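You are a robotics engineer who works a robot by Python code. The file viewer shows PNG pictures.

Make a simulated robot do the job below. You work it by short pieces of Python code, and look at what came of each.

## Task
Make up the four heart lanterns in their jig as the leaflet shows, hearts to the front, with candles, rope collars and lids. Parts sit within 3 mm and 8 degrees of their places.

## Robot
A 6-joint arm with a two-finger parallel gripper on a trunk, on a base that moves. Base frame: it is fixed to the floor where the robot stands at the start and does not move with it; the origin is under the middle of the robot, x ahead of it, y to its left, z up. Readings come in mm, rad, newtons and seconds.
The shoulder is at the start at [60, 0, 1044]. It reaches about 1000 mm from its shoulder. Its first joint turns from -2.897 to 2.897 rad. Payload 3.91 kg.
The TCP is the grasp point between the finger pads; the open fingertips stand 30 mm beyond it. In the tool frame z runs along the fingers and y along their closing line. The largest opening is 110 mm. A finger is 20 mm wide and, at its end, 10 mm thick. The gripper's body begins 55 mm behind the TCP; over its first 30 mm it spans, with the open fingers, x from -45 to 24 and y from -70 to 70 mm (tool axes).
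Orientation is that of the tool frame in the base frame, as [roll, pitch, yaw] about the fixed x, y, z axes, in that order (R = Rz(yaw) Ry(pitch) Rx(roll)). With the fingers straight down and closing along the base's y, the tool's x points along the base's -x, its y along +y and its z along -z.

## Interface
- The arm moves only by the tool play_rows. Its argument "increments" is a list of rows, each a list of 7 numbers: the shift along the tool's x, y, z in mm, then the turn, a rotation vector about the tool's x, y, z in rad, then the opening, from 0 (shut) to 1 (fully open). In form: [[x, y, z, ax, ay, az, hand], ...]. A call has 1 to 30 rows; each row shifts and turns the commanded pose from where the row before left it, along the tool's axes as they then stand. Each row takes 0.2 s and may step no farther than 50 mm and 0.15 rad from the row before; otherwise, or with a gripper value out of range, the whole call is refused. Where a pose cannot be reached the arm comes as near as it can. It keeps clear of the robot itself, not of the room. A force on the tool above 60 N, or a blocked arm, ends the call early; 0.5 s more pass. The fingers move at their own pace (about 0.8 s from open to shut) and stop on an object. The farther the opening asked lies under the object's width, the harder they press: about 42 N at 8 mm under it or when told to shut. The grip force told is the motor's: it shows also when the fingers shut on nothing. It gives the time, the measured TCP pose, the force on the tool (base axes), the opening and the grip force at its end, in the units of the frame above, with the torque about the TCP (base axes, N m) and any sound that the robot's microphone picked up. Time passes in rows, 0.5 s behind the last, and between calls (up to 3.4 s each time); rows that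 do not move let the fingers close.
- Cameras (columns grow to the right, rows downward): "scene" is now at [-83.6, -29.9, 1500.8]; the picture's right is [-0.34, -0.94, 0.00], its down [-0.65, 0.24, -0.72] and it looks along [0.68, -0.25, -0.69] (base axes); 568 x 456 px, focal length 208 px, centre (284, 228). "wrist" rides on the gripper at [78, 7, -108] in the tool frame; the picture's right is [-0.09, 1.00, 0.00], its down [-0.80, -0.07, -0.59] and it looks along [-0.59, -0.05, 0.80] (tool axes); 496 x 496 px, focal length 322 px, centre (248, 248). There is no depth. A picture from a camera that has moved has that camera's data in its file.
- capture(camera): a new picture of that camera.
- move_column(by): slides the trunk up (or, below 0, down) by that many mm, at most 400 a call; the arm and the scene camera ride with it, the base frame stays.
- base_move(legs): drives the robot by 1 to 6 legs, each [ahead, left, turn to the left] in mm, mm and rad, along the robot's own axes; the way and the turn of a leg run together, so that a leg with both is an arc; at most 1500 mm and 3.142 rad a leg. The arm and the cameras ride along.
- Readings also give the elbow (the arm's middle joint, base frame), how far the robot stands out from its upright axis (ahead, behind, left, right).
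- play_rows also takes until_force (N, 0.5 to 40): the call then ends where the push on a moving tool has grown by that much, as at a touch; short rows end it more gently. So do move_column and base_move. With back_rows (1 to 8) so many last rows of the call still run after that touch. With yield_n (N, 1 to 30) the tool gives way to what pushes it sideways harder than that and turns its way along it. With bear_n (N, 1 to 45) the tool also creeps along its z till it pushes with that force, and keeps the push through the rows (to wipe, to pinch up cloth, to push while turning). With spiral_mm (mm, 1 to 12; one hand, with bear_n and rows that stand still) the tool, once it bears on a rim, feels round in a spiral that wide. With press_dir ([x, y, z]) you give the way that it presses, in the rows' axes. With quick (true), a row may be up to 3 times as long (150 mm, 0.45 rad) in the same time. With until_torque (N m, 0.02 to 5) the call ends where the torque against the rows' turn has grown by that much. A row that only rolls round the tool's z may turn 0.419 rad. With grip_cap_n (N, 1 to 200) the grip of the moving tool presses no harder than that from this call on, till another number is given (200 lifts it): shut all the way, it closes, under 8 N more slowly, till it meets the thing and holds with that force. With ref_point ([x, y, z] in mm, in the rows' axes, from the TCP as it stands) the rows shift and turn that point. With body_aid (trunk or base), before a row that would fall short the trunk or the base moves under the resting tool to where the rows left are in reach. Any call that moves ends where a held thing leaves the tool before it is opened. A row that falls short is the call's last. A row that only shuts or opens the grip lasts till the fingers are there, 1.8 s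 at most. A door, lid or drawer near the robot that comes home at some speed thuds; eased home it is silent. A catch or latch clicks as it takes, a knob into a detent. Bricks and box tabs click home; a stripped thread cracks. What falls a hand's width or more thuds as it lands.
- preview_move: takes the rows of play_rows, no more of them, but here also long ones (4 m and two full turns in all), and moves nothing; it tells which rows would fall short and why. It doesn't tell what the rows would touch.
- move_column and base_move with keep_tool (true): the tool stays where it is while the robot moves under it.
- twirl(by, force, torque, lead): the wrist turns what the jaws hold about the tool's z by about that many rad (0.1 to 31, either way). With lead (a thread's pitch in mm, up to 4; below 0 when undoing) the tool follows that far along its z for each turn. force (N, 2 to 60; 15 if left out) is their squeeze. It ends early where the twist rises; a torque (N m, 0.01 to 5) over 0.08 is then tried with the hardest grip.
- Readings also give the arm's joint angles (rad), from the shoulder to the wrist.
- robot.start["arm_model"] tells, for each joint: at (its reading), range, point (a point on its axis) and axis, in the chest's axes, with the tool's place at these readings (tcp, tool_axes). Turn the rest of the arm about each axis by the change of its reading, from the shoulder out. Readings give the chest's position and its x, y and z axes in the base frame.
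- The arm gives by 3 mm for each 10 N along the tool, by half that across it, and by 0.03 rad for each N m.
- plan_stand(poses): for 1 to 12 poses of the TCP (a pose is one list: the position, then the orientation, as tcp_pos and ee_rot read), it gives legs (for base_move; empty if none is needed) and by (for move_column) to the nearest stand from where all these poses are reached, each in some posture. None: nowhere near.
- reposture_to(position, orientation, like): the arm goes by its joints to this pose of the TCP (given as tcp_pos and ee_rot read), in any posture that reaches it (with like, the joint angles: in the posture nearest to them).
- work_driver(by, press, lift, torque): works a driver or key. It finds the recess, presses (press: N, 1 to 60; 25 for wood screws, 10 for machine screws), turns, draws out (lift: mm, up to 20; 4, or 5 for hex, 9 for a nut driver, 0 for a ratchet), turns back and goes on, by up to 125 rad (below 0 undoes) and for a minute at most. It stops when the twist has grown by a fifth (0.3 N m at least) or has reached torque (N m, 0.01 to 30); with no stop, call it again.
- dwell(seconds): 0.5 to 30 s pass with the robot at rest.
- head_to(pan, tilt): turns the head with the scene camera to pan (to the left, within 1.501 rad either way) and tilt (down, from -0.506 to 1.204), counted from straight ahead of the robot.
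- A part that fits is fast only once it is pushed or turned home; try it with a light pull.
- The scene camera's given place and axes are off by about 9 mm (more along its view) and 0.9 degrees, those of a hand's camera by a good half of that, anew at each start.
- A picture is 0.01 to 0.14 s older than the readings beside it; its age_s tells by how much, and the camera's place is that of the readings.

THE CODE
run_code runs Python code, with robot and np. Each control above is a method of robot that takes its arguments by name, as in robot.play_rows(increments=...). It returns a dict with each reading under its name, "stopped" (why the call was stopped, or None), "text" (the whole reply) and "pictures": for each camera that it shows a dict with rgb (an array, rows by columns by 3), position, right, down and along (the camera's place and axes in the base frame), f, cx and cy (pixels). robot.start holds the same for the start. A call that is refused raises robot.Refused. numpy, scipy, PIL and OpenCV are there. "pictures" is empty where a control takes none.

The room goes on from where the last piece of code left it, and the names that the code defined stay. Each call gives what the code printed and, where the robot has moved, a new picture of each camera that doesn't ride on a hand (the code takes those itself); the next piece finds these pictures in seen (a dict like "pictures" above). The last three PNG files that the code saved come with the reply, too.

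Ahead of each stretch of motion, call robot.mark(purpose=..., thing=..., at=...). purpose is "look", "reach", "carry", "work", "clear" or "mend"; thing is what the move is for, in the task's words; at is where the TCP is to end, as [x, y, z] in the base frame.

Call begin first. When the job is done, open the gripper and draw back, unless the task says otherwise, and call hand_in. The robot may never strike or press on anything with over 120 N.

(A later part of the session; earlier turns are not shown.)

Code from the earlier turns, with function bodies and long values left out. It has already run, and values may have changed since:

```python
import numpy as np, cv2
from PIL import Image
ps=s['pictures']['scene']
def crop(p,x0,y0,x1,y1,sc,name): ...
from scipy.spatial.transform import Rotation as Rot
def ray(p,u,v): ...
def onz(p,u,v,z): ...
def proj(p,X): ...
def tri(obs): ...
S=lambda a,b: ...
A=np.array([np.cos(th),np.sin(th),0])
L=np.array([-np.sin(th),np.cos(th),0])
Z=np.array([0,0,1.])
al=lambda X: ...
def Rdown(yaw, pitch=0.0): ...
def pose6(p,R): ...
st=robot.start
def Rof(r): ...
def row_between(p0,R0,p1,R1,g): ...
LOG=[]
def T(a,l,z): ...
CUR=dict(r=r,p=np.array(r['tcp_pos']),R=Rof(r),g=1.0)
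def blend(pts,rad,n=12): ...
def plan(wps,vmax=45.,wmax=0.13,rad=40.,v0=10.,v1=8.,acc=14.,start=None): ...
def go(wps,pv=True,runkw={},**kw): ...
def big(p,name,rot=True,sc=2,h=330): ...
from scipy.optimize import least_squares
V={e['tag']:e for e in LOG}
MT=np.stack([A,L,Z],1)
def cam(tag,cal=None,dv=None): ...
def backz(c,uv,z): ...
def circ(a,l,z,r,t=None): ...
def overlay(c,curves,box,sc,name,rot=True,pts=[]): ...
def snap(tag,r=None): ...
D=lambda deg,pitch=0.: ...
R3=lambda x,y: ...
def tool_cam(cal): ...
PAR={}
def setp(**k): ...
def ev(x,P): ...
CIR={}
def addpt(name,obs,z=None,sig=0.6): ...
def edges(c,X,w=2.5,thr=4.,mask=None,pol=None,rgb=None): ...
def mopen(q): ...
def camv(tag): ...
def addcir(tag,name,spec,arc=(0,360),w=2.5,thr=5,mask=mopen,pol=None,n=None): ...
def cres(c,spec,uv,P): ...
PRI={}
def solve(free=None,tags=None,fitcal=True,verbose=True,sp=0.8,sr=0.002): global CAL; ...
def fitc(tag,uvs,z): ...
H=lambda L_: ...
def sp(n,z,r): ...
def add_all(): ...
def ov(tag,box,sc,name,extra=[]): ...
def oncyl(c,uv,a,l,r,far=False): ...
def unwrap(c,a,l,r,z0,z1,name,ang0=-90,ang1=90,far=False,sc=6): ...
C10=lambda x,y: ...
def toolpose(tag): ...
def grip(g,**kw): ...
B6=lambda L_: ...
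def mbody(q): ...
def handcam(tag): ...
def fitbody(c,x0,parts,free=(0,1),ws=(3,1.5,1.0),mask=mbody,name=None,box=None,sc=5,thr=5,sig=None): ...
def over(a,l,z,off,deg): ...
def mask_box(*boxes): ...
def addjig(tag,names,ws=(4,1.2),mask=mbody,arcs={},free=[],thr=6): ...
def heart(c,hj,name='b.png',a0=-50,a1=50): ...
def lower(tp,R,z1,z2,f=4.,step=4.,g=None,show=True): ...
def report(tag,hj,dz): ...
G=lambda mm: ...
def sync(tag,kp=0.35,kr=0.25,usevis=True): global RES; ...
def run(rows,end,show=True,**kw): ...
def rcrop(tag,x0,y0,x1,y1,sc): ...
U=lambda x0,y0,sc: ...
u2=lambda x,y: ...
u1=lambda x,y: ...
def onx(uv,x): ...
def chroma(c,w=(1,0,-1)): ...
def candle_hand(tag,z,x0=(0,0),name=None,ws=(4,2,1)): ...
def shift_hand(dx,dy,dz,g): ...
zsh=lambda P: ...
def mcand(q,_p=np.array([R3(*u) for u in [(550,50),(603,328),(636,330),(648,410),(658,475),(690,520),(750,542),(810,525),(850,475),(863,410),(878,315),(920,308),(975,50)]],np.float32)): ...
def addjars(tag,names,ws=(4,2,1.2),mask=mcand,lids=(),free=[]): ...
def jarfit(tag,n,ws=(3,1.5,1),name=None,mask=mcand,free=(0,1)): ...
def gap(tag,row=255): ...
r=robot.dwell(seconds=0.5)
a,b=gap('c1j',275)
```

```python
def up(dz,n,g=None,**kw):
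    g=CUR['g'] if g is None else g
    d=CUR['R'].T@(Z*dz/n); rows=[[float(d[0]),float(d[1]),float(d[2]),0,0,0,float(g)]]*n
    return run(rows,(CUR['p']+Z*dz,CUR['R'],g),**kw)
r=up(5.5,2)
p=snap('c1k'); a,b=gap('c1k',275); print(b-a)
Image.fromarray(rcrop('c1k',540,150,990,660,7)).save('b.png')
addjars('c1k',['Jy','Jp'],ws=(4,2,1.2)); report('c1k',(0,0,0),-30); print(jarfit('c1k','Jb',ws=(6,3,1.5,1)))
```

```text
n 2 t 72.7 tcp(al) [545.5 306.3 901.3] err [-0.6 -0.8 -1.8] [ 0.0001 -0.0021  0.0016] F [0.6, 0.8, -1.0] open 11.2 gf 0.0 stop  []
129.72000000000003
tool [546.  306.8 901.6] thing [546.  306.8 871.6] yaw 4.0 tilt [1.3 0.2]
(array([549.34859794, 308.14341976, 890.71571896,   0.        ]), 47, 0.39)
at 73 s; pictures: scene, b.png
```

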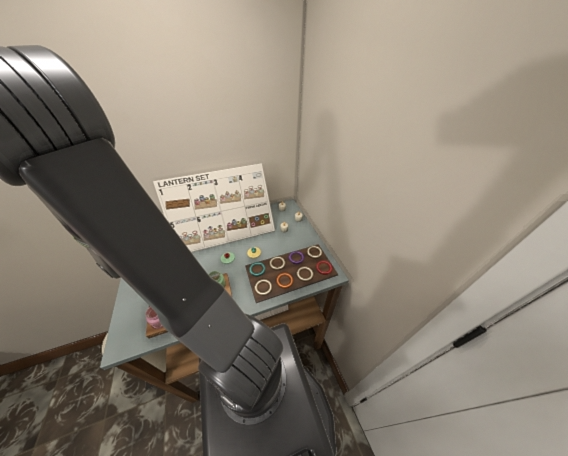

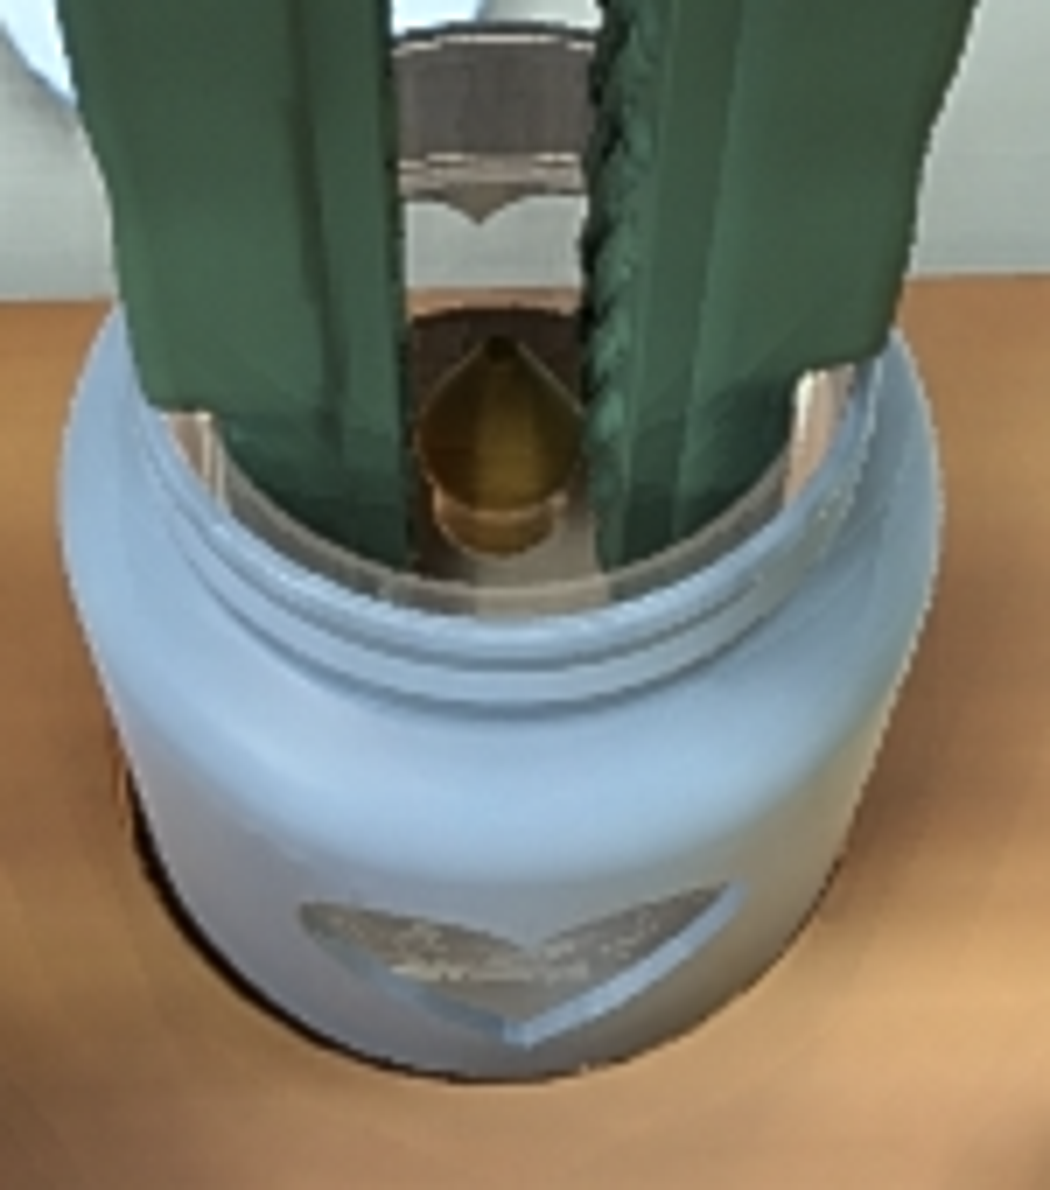

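```python
robot.mark(purpose='mend',thing='blue jar',at=list(map(float,CUR['p']-5*Z)))
tp=CUR['p']+0.8*A+0.6*L
r=lower(tp,CUR['R'],CUR['p'][2]-2,894.5,f=2.5,step=2.5)
g=G(10.9)
r=run([[0,0,0,0,0,0,g]]*4,(CUR['p'],CUR['R'],g))
p=snap('c1l'); a,b=gap('c1l',275); print(10+(b-a-124.43)/2.9,[l for l in r['text'].split('\n') if 'mean' in l])
Image.fromarray(rcrop('c1l',540,150,990,660,7)).save('b.png')
addjars('c1l',['Jy','Jp'],ws=(4,2,1.2)); report('c1l',(0,0,0),-30); print(jarfit('c1l','Jb',ws=(4,2,1.5,1)))
```

```text
n 4 t 74.1 tcp(al) [546.7 307.6 897.8] err [-0.2 -0.2  3.3] [ 0.0001 -0.0021  0.0016] F [0.5, 0.5, 1.7] open 11.3 gf 0.0 stop stopped in row 4: the force on the tool changed by as much as was asked; the commanded pos []
n 4 t 75.5 tcp(al) [547.1 308.  898. ] err [0.2 0.3 0.2] [0.005  0.0049 0.0006] F [0.2, 0.4, 0.2] open 10.6 gf 0.4 stop  []
10.751724137931037 ['mean force: [0.0, 0.3, 0.34]']
tool [547.7 307.2 897.5] thing [547.5 307.2 867.5] yaw 4.0 tilt [-6.   2.4]
(array([546.74142001, 306.95045362, 890.71571896,   0.        ]), 54, 0.26)
at 75 s; pictures: scene, b.png
```

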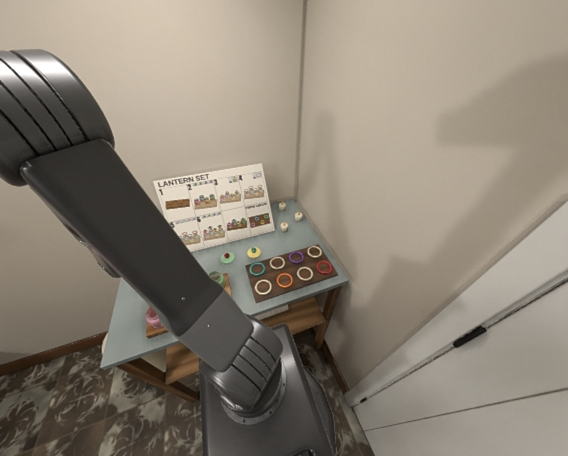

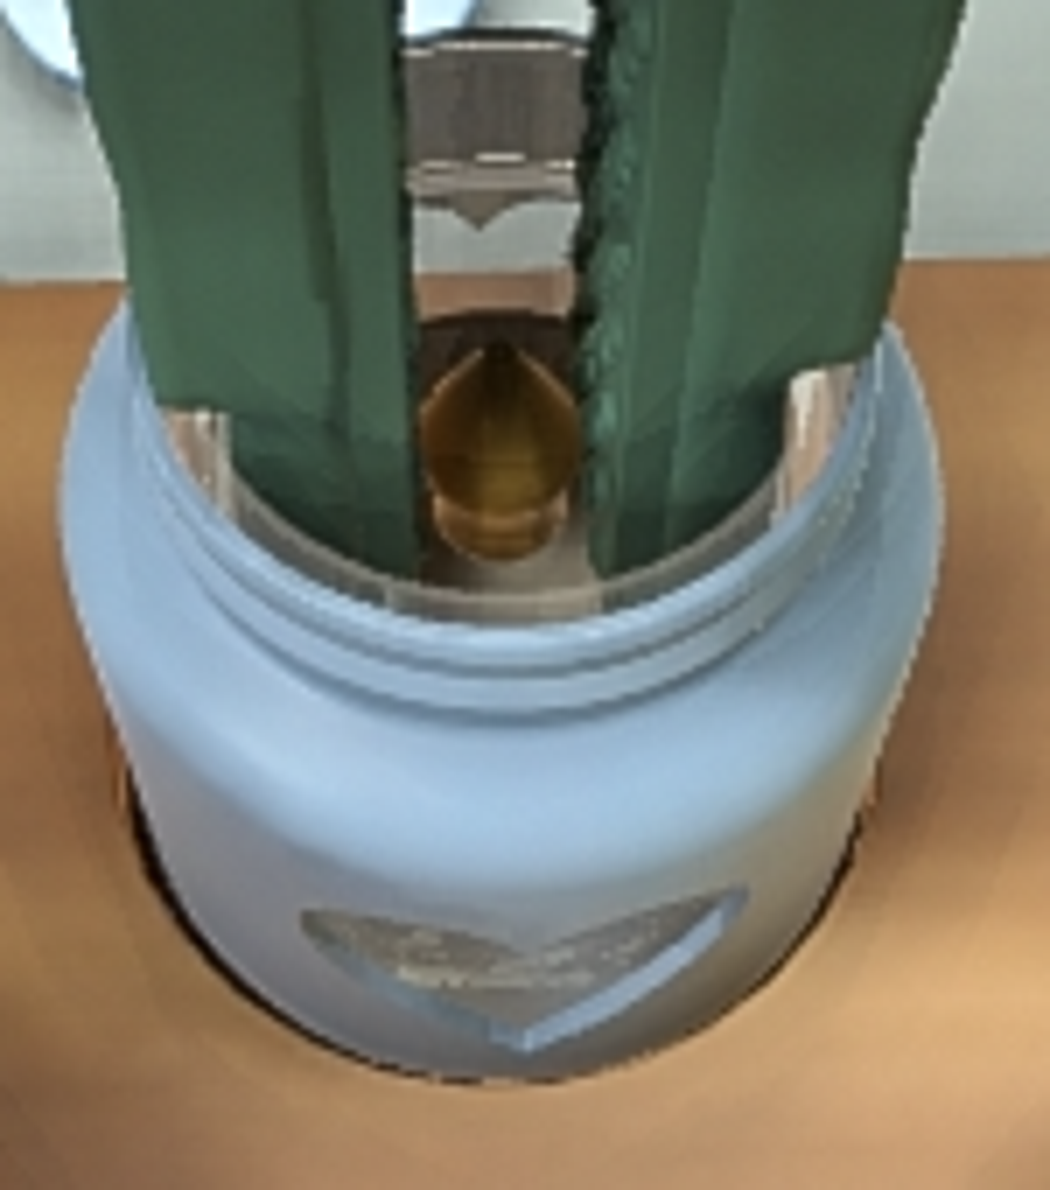

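```python
robot.mark(purpose='clear',thing='candle',at=list(map(float,CUR['p']+45*Z)))
r=up(6.5,2)
p=snap('c1m'); a,b=gap('c1m',275); print(10+(b-a-124.43)/2.9)
Image.fromarray(rcrop('c1m',540,150,990,660,7)).save('b.png')
addjars('c1m',['Jy','Jp'],ws=(4,2,1.2)); report('c1m',(0,0,0),-30); print(jarfit('c1m','Jb',ws=(6,3,1.5,1)))
```

```text
n 2 t 76.1 tcp(al) [547.3 306.8 903.5] err [ 0.4 -0.9 -0.8] [ 0.005   0.0049 -0.0004] F [-0.1, -0.1, -1.5] open 10.6 gf 0.7 stop  []
10.744827586206906
tool [547.  306.9 902.7] thing [546.8 306.9 872.7] yaw 4.0 tilt [-6.4  2.5]
(array([550.31475694, 308.35706412, 890.71571896,   0.        ]), 44, 0.27)
at 76 s; pictures: scene, b.png
```

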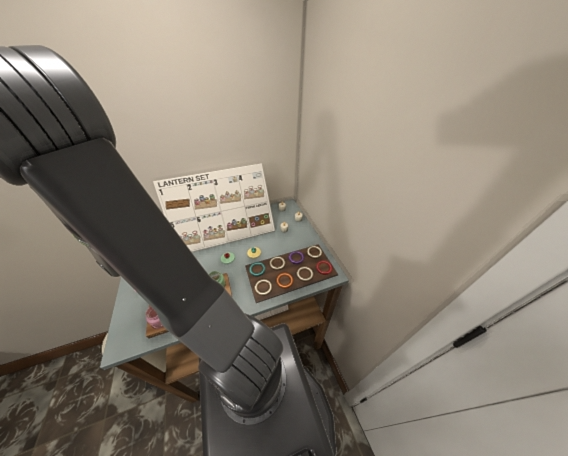

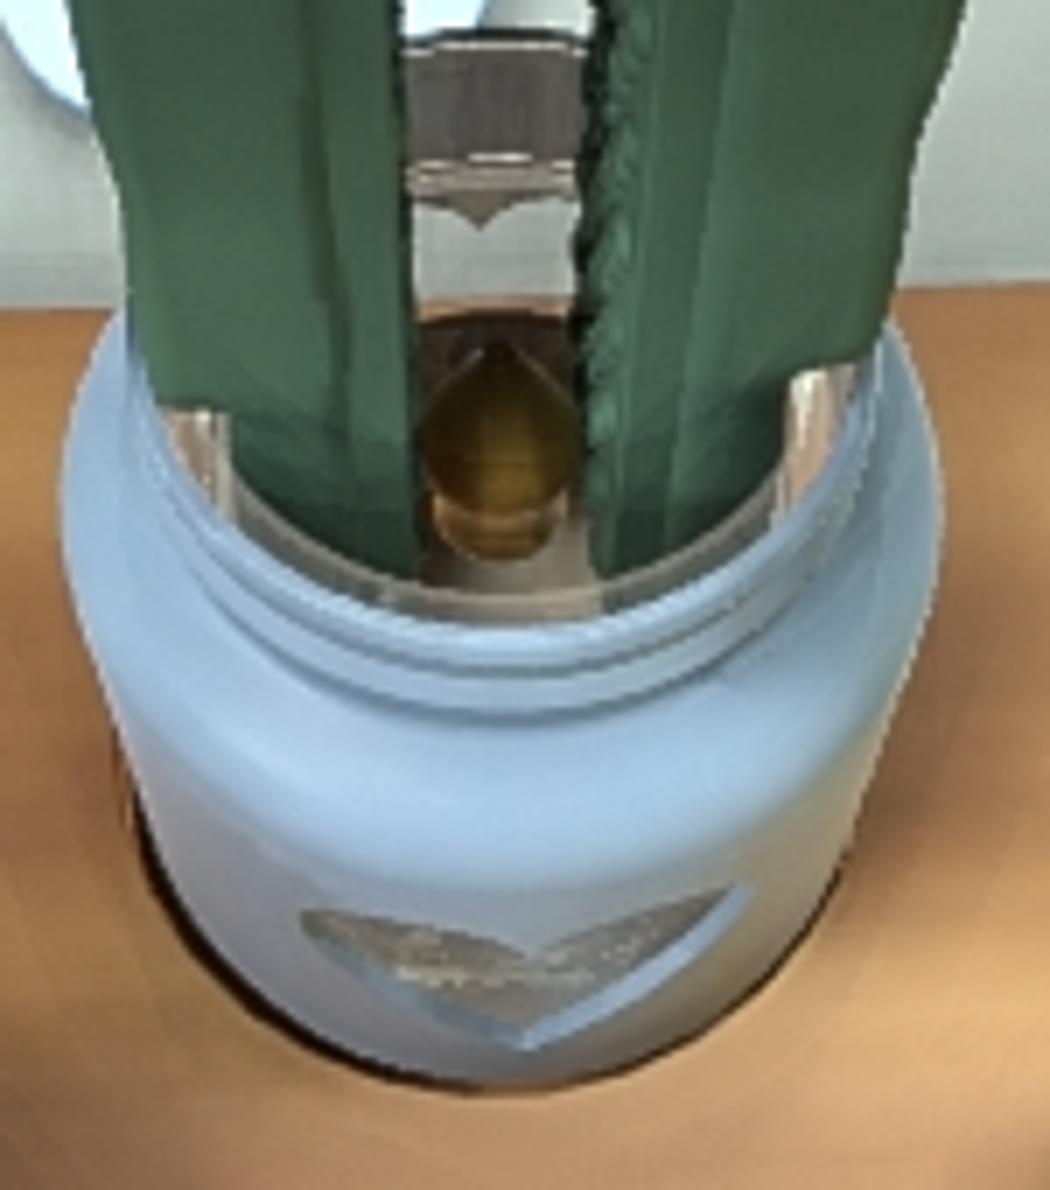

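```python
robot.mark(purpose='mend',thing='candle',at=list(map(float,CUR['p']*[1,1,0]+922*Z)))
tp=CUR['p']+0.2*A+0.5*L
r=lower(tp,CUR['R'],CUR['p'][2]-2.5,894.5,f=2.5,step=2.5)
r=grip(0.0,grip_cap_n=28)
r=up(7,2)
p=snap('c1n'); a,b=gap('c1n',275); print(10+(b-a-124.43)/2.9)
Image.fromarray(rcrop('c1n',540,150,990,660,7)).save('b.png')
addjars('c1n',['Jy','Jp'],ws=(4,2,1.2)); report('c1n',(0,0,0),-30); print(jarfit('c1n','Jb',ws=(6,3,1.5,1)))
```

```text
n 4 t 77.5 tcp(al) [548.4 307.3 897.7] err [ 1.3 -0.9  3.2] [ 0.005   0.0049 -0.0004] F [0.5, 0.1, -0.4] open 10.7 gf 0.9 stop stopped in row 4: the force on the tool changed by as much as was asked; the commanded pos []
n 1 t 78.5 tcp(al) [548.6 307.6 897.5] err [ 1.5 -0.6 -0.2] [-0.0015  0.0004 -0.0004] F [-0.8, -0.3, -0.4] open 9.8 gf 27.3 stop  []
n 2 t 79.3 tcp(al) [546.3 308.9 904.5] err [-0.8  0.7 -0.2] [-0.0021 -0.0015 -0.0004] F [-0.7, -0.6, -0.6] open 9.8 gf 26.6 stop  []
9.568965517241379
tool [547.4 307.8 903.9] thing [547.4 307.7 873.9] yaw 4.0 tilt [-0.  -3.4]
(array([547.46170222, 307.71083315, 890.71571896,   0.        ]), 61, 0.27)
at 79 s; pictures: scene, b.png
```

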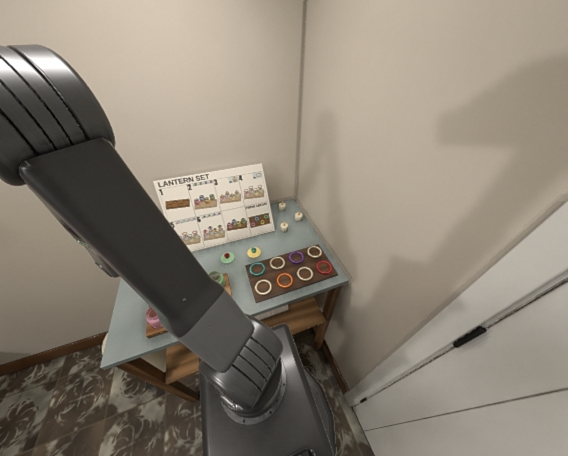

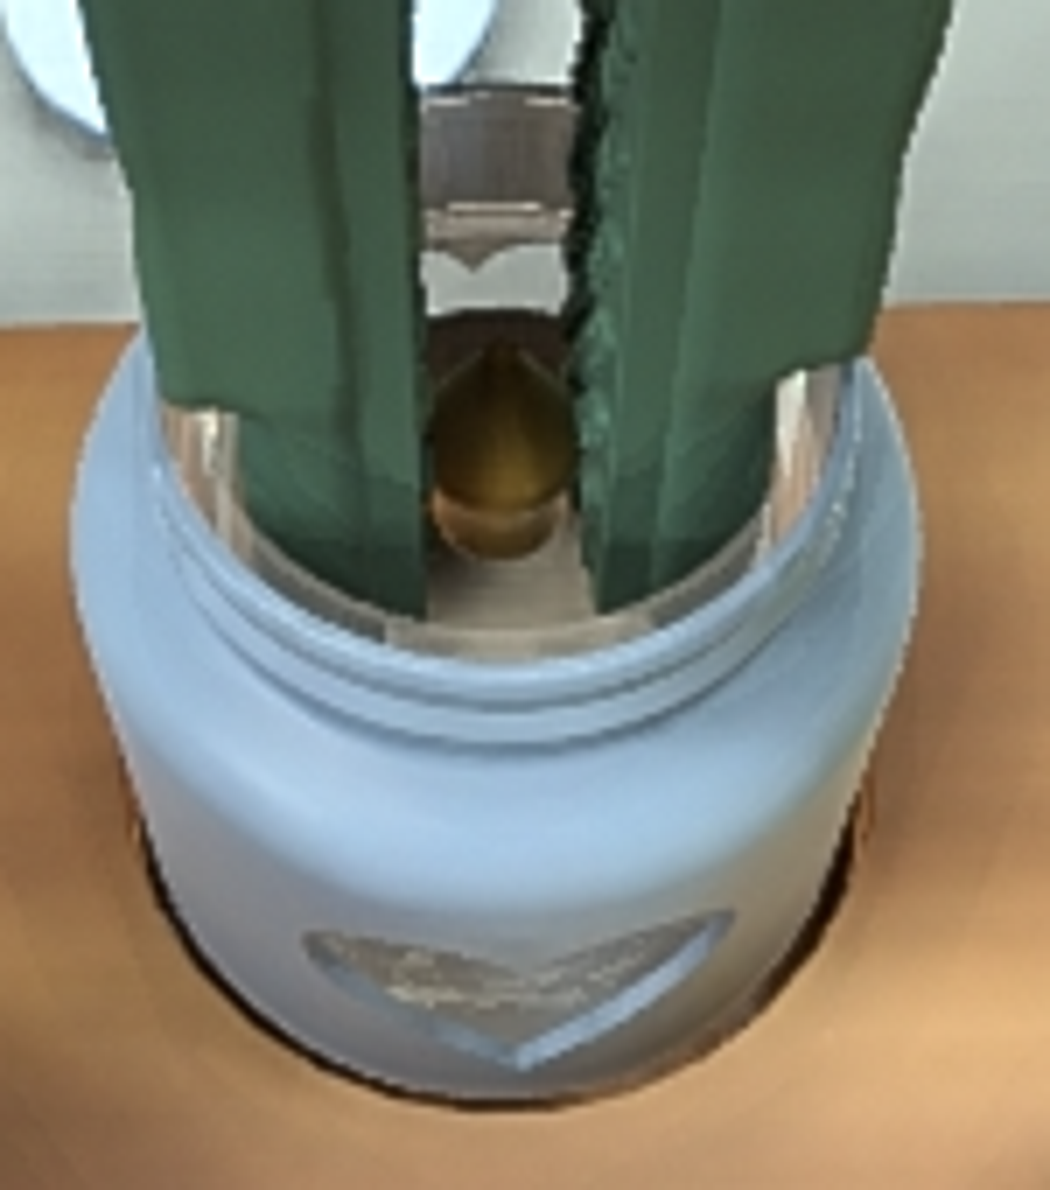

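```python
r=up(18.3,4)
p=snap('c1o'); addjars('c1o',['Jy','Jp'],ws=(4,2,1.2)); X=report('c1o',(0,0,0),-30); print(jarfit('c1o','Jb',ws=(4,2,1)))
if X[2]>891.0:
    r=grip(G(18)); print(r['text'][-200:])
    p=snap('c1p')
Image.fromarray(rcrop(LOG[-1]['tag'],540,150,990,660,7)).save('b.png')
```

```text
n 4 t 80.4 tcp(al) [548.1 308.2 922.8] err [ 1.  -0.1 -0.2] [-0.0021 -0.0015 -0.0004] F [-0.5, -0.3, 0.3] open 9.8 gf 26.9 stop  []
tool [547.7 307.7 921.8] thing [547.7 307.6 891.8] yaw 4.0 tilt [ 0.4 -3.3]
(array([547.45024348, 307.76467329, 890.71571896,   0.        ]), 63, 0.28)
n 1 t 81.2 tcp(al) [547.7 309.2 923.6] err [0.6 1.  0.6] [-0.0021 -0.0015 -0.0004] F [1.1, -1.0, 1.0] open 18.3 gf 0.1 stop  []
tands out: [425.0, 280.0, 289.0, 280.0]
chest position: [205.8, 66.5, 1043.4]
chest axes: [[0.9455, -0.3256, -0.0006], [0.3256, 0.9455, -0.0007], [0.0008, 0.0005, 1.0]]
head pan, tilt: [-0.349, 0.766]
at 81 s; pictures: scene, b.png
```

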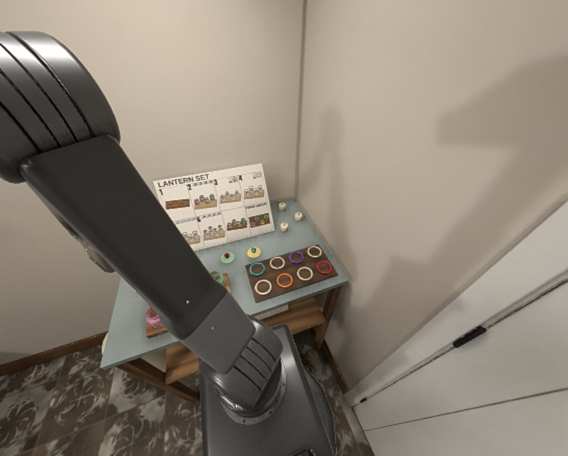

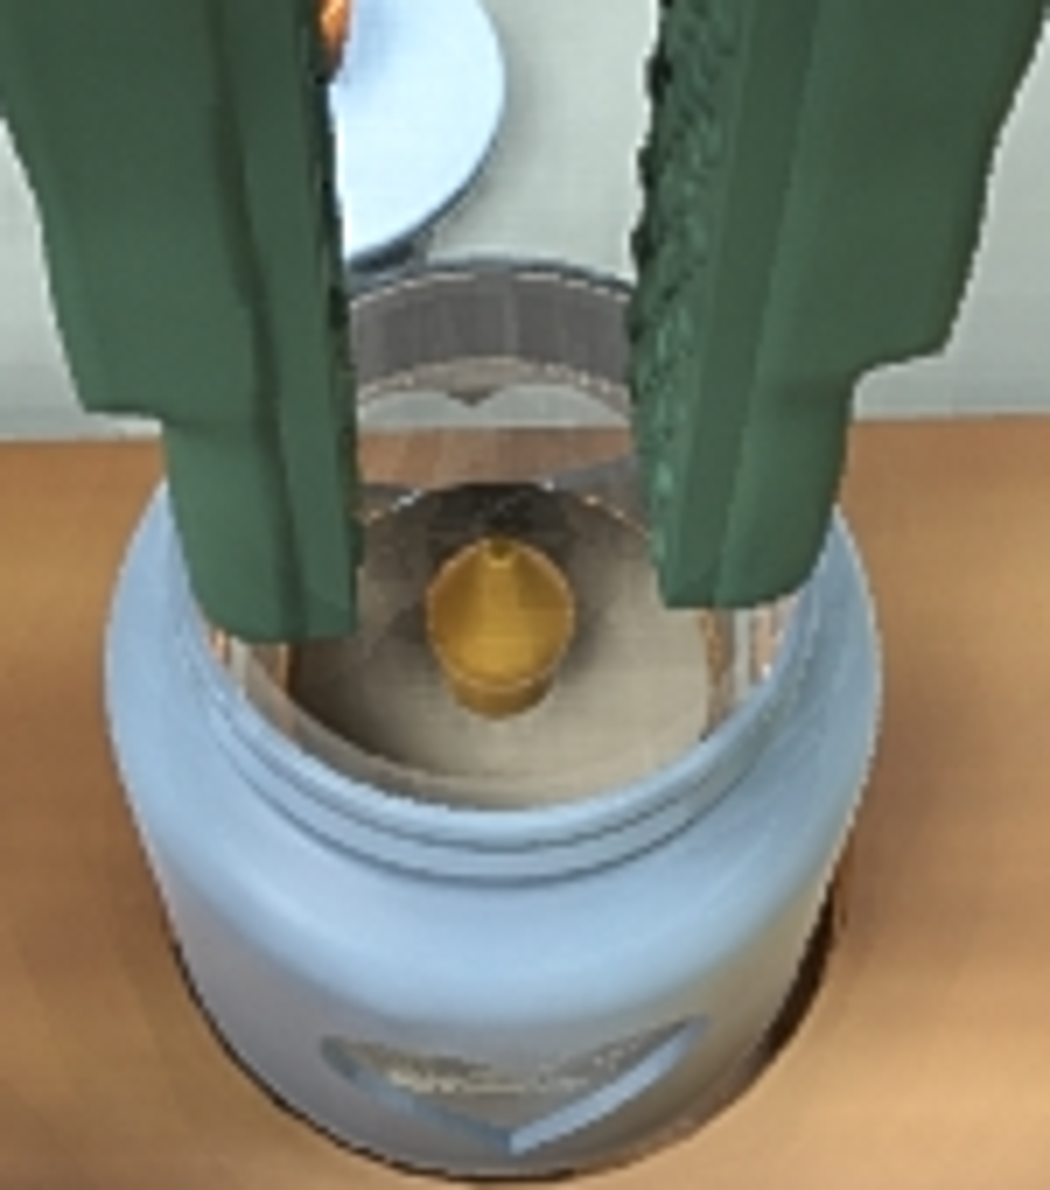

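```python
addjars('c1p',['Jy','Jp'],ws=(4,2,1.2))
u7=U(540,150,7); c=camv('c1p')
print('tip',backz(c,u7(500,538),864+20.3).round(1),'wide',backz(c,u7(500,615),872.3).round(1),'jar',jarfit('c1p','Jb')[0].round(1),'hole',PAR['hBL_a'],PAR['hBL_l'])
print(fitbody(c,(547.5,307.7,864),[(8.3,5.3,(60,130)),(8.3,5.3,(-130,-60)),(0,17.1,(150,210))],free=(0,1),ws=(2,1),mask=None))
PAR['Jb_a'],PAR['Jb_l']=547.45,307.75; PRI['Jb_a']=(547.45,0.5); PRI['Jb_l']=(307.75,0.5)
for k in [k for k in CIR if k[1]=='Jbin']: del CIR[k]
sN=robot.capture(camera='scene')['pictures']['scene']
crop(sN,220,140,380,320,6,'a.png'); crop(ps,260,130,370,290,7,'b.png')
```

```text
tip [[548.9 308.1 884.3]] wide [[549.1 308.  872.3]] jar [546.9 308.3 890.7   0. ] hole 546.8638456904245 307.69551043656594
(array([548.26861655, 308.10470935, 864.        ,   0.        ]), 36, 0.23)
at 81 s; pictures: a.png, b.png
```

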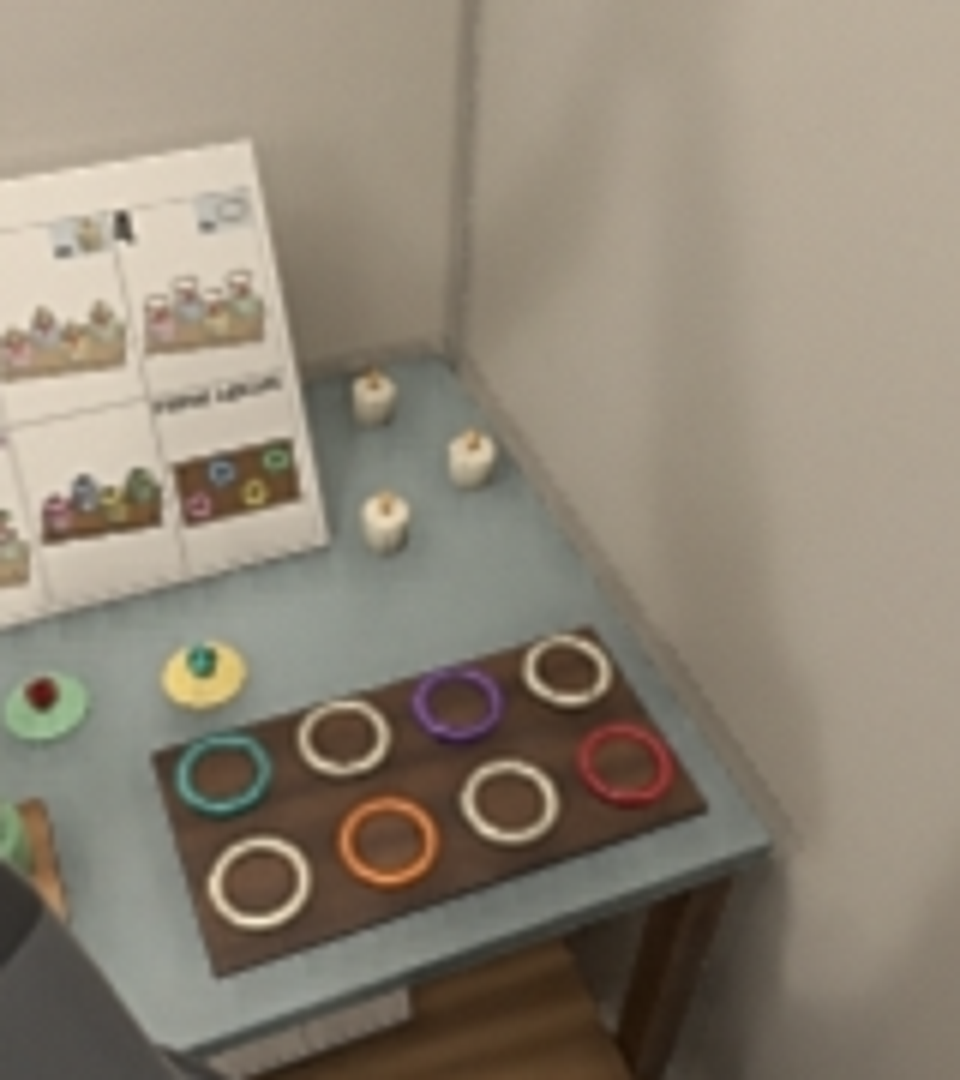

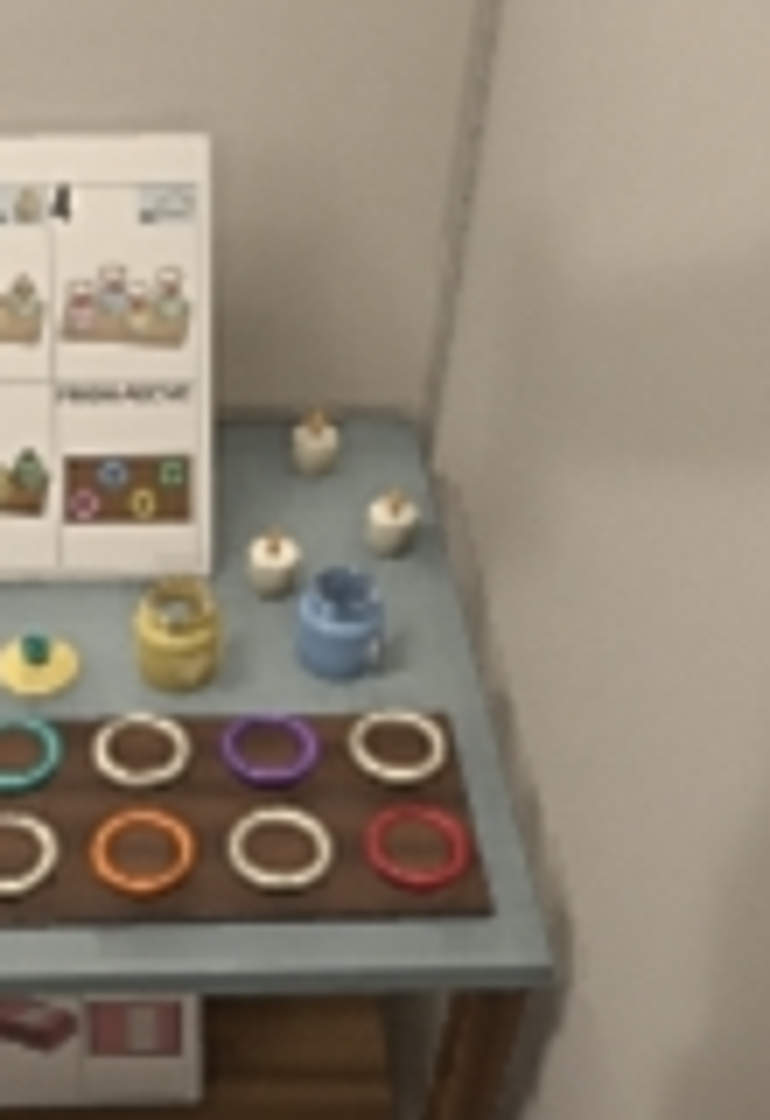

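```python
def scam(p,cal):
    Rc=np.stack([p['right'],p['down'],p['along']],1); U_,_,Vt=np.linalg.svd(Rc); Rc=U_@Vt
    pos=MT.T@(p['position']+Rc@cal[:3]); Rc=MT.T@Rc@Rot.from_rotvec(cal[3:6]).as_matrix()
    return dict(position=pos,right=Rc[:,0],down=Rc[:,1],along=Rc[:,2],f=p['f'],cx=p['cx'],cy=p['cy'],rgb=p['rgb'])
sa=lambda x,y:(220+x/6,140+y/6); sb=lambda x,y:(260+x/7,130+y/7)
ly=fitbody(camv('y2'),(*backz(camv('y2'),R3(228,340),824.2)[0][:2],824.2),[(0,27.5,(40,130)),(0,27.5,(-130,-60))],free=(0,1),ws=(5,2,1),mask=None); print(ly); ly=ly[0]
K=[(sN,sa(330,546),(753,-91,826)),(sN,sa(204,676),(ly[0],ly[1],824)),(sN,sa(47,706),(PAR['lg_a'],PAR['lg_l'],824)),(sN,sa(386,512),(752,-134.3,849)),(sN,sa(42,799),(589,148.6,838)),
   (ps,sb(210,573),(753,-91,826)),(ps,sb(38,664),(ly[0],ly[1],824)),(ps,S(497,506),(PAR['lg_a'],PAR['lg_l'],824)),(ps,sb(274,552),(752,-134.3,849)),(ps,S(236,530),(PAR['lb_a'],PAR['lb_l'],824)),(ps,S(282,437),(753,330,826)),(ps,S(148,329),(881,477,849)),(ps,S(462,567),(589,148.6,838))]
s=least_squares(lambda x:np.r_[np.concatenate([proj(scam(p,x),X)-uv for p,uv,X in K])/0.4,x[:3]/9,x[3:]/0.015],np.zeros(6),x_scale=[1,1,1,.002,.002,.002]); SC=s.x; print(SC.round(4),(s.fun*0.4).round(1))
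s0,s1=scam(ps,SC),scam(sN,SC)
print('leaflet top R',tri([(s0,*sb(209,134)),(s1,*sa(249,140))]))
print('c2',backz(s0,sb(317,432),849),backz(s1,sa(374,388),849),'c3',backz(s0,sb(393,510),849),backz(s1,sa(473,450),849))
print('table BR',backz(s1,sa(440,357),818),'FR',backz(s1,sa(772,842),818))
# wall corner: upright line seen from both stands
def plane(c,u1,u2):
    n=np.cross(ray(c,*u1)[1],ray(c,*u2)[1]); return n/np.linalg.norm(n),c['position']
n0,o0=plane(s0,sb(428,400),sb(487,10)); n1,o1=plane(s1,sa(457,330),sa(472,10))
for z in (850,1000,1150): print(z,np.linalg.solve(np.array([n0[:2],n1[:2]]),[n0@o0-n0[2]*z,n1@o1-n1[2]*z]).round(0), 'if a=975: l',round((n1@o1-n1[2]*z-n1[0]*975)/n1[1]),round((n0@o0-n0[2]*z-n0[0]*975)/n0[1]))
print('skirting',[backz(s0,uv,z).round(0) for uv,z in [((322.5,345),80),((327,385),80),((320,335),0),((325,380),0)]])
print('back skirting (wrist)',[backz(camv('c1a'),R3(*u),z).round(0) for u,z in [((200,795),0),((200,757),80),((200,757),100),((430,787),0)]],[backz(camv('w1'),u,z).round(0) for u,z in [((400,152),0),((400,141),80),((400,141),100)]])
```

```text
(array([663.65747334,  30.77132707, 824.2       ,   0.        ]), 42, 0.1)
[ 2.95970e+00 -3.70560e+00  1.29285e+01  8.00000e-04 -1.38000e-02
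 -4.20000e-03] [ 0.3  0.  -0.2 -0.1  0.   0.1 -0.1 -0.   0.2 -0.1  0.2  0.5 -0.4  0.1
  0.1 -0.4 -0.1 -0.   0.5  0.  -0.4  0.2 -0.2 -0.   0.1 -0.2  0.1 -0.2
  0.6  0.  -0.4 -0.1]
leaflet top R (array([ 913.77156212,  -89.95182698, 1081.22844455]), [np.float64(0.015005128811162552), np.float64(0.015005128810945513)])
c2 [[ 901.2423169  -177.35603186  849.        ]] [[ 899.96559311 -176.133292    849.        ]] c3 [[ 799.75724609 -224.88468808  849.        ]] [[ 796.64417046 -224.16734833  849.        ]]
table BR [[ 961.77664129 -260.80869633  818.        ]] FR [[ 420.39018281 -271.14826031  818.        ]]
850 [ 948. -271.] if a=975: l -282 -277
1000 [ 954. -274.] if a=975: l -283 -278
1150 [ 959. -277.] if a=975: l -284 -280
skirting [array([[ 369., -292.,   80.]]), array([[ 169., -288.,   80.]]), array([[ 455., -297.,    0.]]), array([[ 205., -293.,    0.]])]
back skirting (wrist) [array([[940., 978.,   0.]]), array([[958., 948.,  80.]]), array([[954., 938., 100.]]), array([[944., 768.,   0.]])] [array([[ 988., 1005.,    0.]]), array([[914., 961.,  80.]]), array([[907., 952., 100.]])]
at 81 s; pictures: none, as the robot has not moved
```

```python
AM=st['arm_model']; JI=[0,1,3,4,5,6]
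q0=np.array(AM['at']); PT=np.array(AM['point']); AX=np.array(AM['axis']); TCP0=np.array(AM['tcp']); RT0=np.array(AM['tool_axes']).T
CH_p=np.array([206.,66.3,1043.6]); CH_R=Rot.from_euler('z',-0.3317).as_matrix()
def fk(q,pts=False):
    R=np.eye(3); t=np.zeros(3); P=[]
    for i in JI:
        P.append(CH_p+CH_R@(R@PT[i]+t))
        Ri=Rot.from_rotvec(AX[i]/np.linalg.norm(AX[i])*(q[i]-q0[i])).as_matrix(); t=R@(PT[i]-Ri@PT[i])+t; R=R@Ri
    out=(CH_p+CH_R@(R@TCP0+t),CH_R@R@RT0)
    return out+(P,) if pts else out
def ik(p,R,q):
    q=np.array(q,float)
    def f(x):
        qq=q.copy(); qq[JI]=x; pp,RR=fk(qq); return np.r_[pp-p,200*Rot.from_matrix(RR@R.T).as_rotvec(),0.05*(x-q[JI])]
    s=least_squares(f,q[JI]); q[JI]=s.x; return q,np.linalg.norm(s.fun[:6])
qn=CUR['r']['joint angles']; print(al(fk(qn)[0]),al(np.array(CUR['r']['tcp_pos'])))
def tipto(a,l,z,R): return T(a,l,z)-30*R[:,2]
for nm,p_,R_ in [('c4',(752,-134,853),D(15)),('c3',(798,-224.5,854),D(-88,16)),('c2',(901,-177,854),D(0,12))]+[(f'{n} {y},{pi}',(PAR[n+'_a'],PAR[n+'_l'],z),D(y,pi)) for n in ('Jg','Jy','Jp') for y,pi in ((-88,16),(0,12)) for z in (893,960)]:
    q,e=ik(tipto(*p_,R_),R_,qn); P=fk(q,True)[2]; print(nm,p_[2],q.round(2),round(e,1),'elbow',al(P[2]),'wrist',al(P[4]))
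```

```text
[547.1 307.2 923.4] [547.7 309.2 923.6]
c4 853 [ 0.36  0.93  0.    1.26 -0.    0.94 -0.62] 0.0 elbow [ 528.9   18.2 1339.7] wrist [ 752.1 -134.  1088. ]
c3 854 [ 0.38  1.04  0.    1.12 -0.33  0.9   1.36] 0.0 elbow [5.5460e+02 1.3000e+00 1.3039e+03] wrist [ 795.7 -159.7 1079.9]
c2 854 [ 0.36  1.15  0.    0.79  0.09  1.01 -0.4 ] 0.0 elbow [ 580.2   -4.1 1265.5] wrist [ 852.2 -177.  1083.9]
Jg -88,16 893 [-0.56  0.52  0.    2.08 -0.37  0.71  2.4 ] 0.0 elbow [ 377.9  218.2 1441.7] wrist [ 547.   252.  1118.9]
Jg -88,16 960 [-0.56  0.35  0.    2.01 -0.3   0.94  2.29] 0.0 elbow [ 319.2  182.4 1464.6] wrist [ 547.   252.  1185.9]
Jg 0,12 893 [-0.44  0.42  0.    2.25 -0.31  0.3   0.73] 0.0 elbow [ 349.7  183.9 1456.9] wrist [ 500.6  187.3 1122.9]
Jg 0,12 960 [-0.45  0.21  0.    2.15 -0.16  0.59  0.58] 0.0 elbow [ 271.3  146.9 1474.6] wrist [ 500.6  187.3 1189.9]
Jy -88,16 893 [-0.82  0.48  0.    2.14 -0.29  0.74  2.6 ] 0.0 elbow [ 338.8  242.7 1447.7] wrist [ 486.2  310.5 1118.9]
Jy -88,16 960 [-0.83  0.3   0.    2.07 -0.24  0.98  2.52] 0.0 elbow [ 287.4  187.7 1469.1] wrist [ 486.2  310.5 1185.9]
Jy 0,12 893 [-0.75  0.37  0.    2.38 -0.56  0.27  1.28] 0.0 elbow [ 313.9  203.7 1462.4] wrist [ 439.7  245.7 1122.9]
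Jy 0,12 960 [-0.78  0.14  0.    2.26 -0.26  0.61  0.98] 0.0 elbow [ 239.4  134.8 1476.6] wrist [ 439.7  245.7 1189.9]
Jp -88,16 893 [-1.04  0.59  0.    1.9  -0.19  0.9   2.72] 0.0 elbow [ 333.2  300.3 1428.3] wrist [ 483.1  430.4 1118.9]
Jp -88,16 960 [-1.04  0.45  0.    1.84 -0.17  1.09  2.67] 0.0 elbow [ 304.4  251.2 1452.7] wrist [ 483.1  430.4 1185.9]
Jp 0,12 893 [-1.05  0.48  0.    2.16 -0.44  0.44  1.45] 0.0 elbow [ 308.9  261.  1448.9] wrist [ 436.6  365.6 1122.9]
Jp 0,12 960 [-1.06  0.3   0.    2.07 -0.29  0.69  1.28] 0.0 elbow [ 270.8  196.3 1469.7] wrist [ 436.6  365.6 1189.9]
at 81 s; pictures: none, as the robot has not moved
```

```python
_plan0=plan
def plan(wps,start=None,**kw):
    """as before, but the opening changes in one step per leg (small steps make the fingers wiggle)"""
    rows,end=_plan0(wps,start=start,**kw)
    g=(start[2] if start else CUR['g']); tg=[]
    for w in wps:
        if w[2] is not None and abs(w[2]-(tg[-1] if tg else g))>1e-6: tg.append(w[2])
    cur=g
    for r_ in rows:
        while tg and abs(r_[6]-cur)>1e-4 and (r_[6]-cur)*(tg[0]-cur)>0 and cur!=tg[0]:
            cur=tg.pop(0); nxt=True
            break
        r_[6]=float(cur)
    if tg: rows[-1][6]=float(tg[-1])
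    return rows,end
def plan(wps,start=None,**kw):
    g0=(start[2] if start else CUR['g']); Gs=[g0]
    for w in wps: Gs.append(Gs[-1] if w[2] is None else w[2])
    s0_=(start[0],start[1],0.) if start else (CUR['p'],CUR['R'],0.)
    rows,end=_plan0([(w[0],w[1],float(i+1)) for i,w in enumerate(wps)],start=s0_,**kw)
    for r_ in rows: r_[6]=float(Gs[min(len(wps),int(np.ceil(r_[6]-1e-6)))])
    return rows,(end[0],end[1],Gs[-1])
sync('c1p')
tp=T(752.2,-134.3,882.5)
robot.mark(purpose='reach',thing='candle',at=list(map(float,tp)))
r=go([(CUR['p']+30*Z,None,None),(tp+62*Z,D(15),G(40)),(tp+24*Z,None,None)],rad=30,v1=5)
p=snap('c4a'); big(p,'a.png',sc=3)
sN=robot.capture(camera='scene')['pictures']['scene']; crop(sN,230,140,350,260,8,'b.png')
def candle_tab(tag,x0,name=None):
    c=camv(tag)
    f1=fitbody(c,(x0[0],x0[1],849),[(0,17.1,(88,272))],free=(0,1),ws=(6,3,1.5,1),name=name,sc=8)
    f2=fitbody(chroma(c),f1[0],[(-30,17.1,(-70,70))],free=(0,1),ws=(3,1.5,1))
    print('top',f1[0][:2].round(1),f1[1:],'bottom',f2[0][:2].round(1),f2[1:]); return (f1[0][:2]+f2[0][:2])/2+0.3*np.array([0,0])
cc=candle_tab('c4a',(752.2,-134.3),'c.png')
```

```text
sync [ 0.6  0.1 -0.1] [-0.0041 -0.0023  0.0004]
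n 15 t 85.2 tcp(al) [ 750.1 -136.8  904.6] err [-2.1 -2.5 -1.9] [-0.0015  0.0011 -0.0034] F [-0.4, 0.4, 0.7] open 40.8 gf 0.1 stop  []
top [ 752.8 -134.8] (74, 0.25) bottom [ 753.3 -134.7] (50, 0.22)
at 85 s; pictures: scene, a.png, b.png, c.png
```

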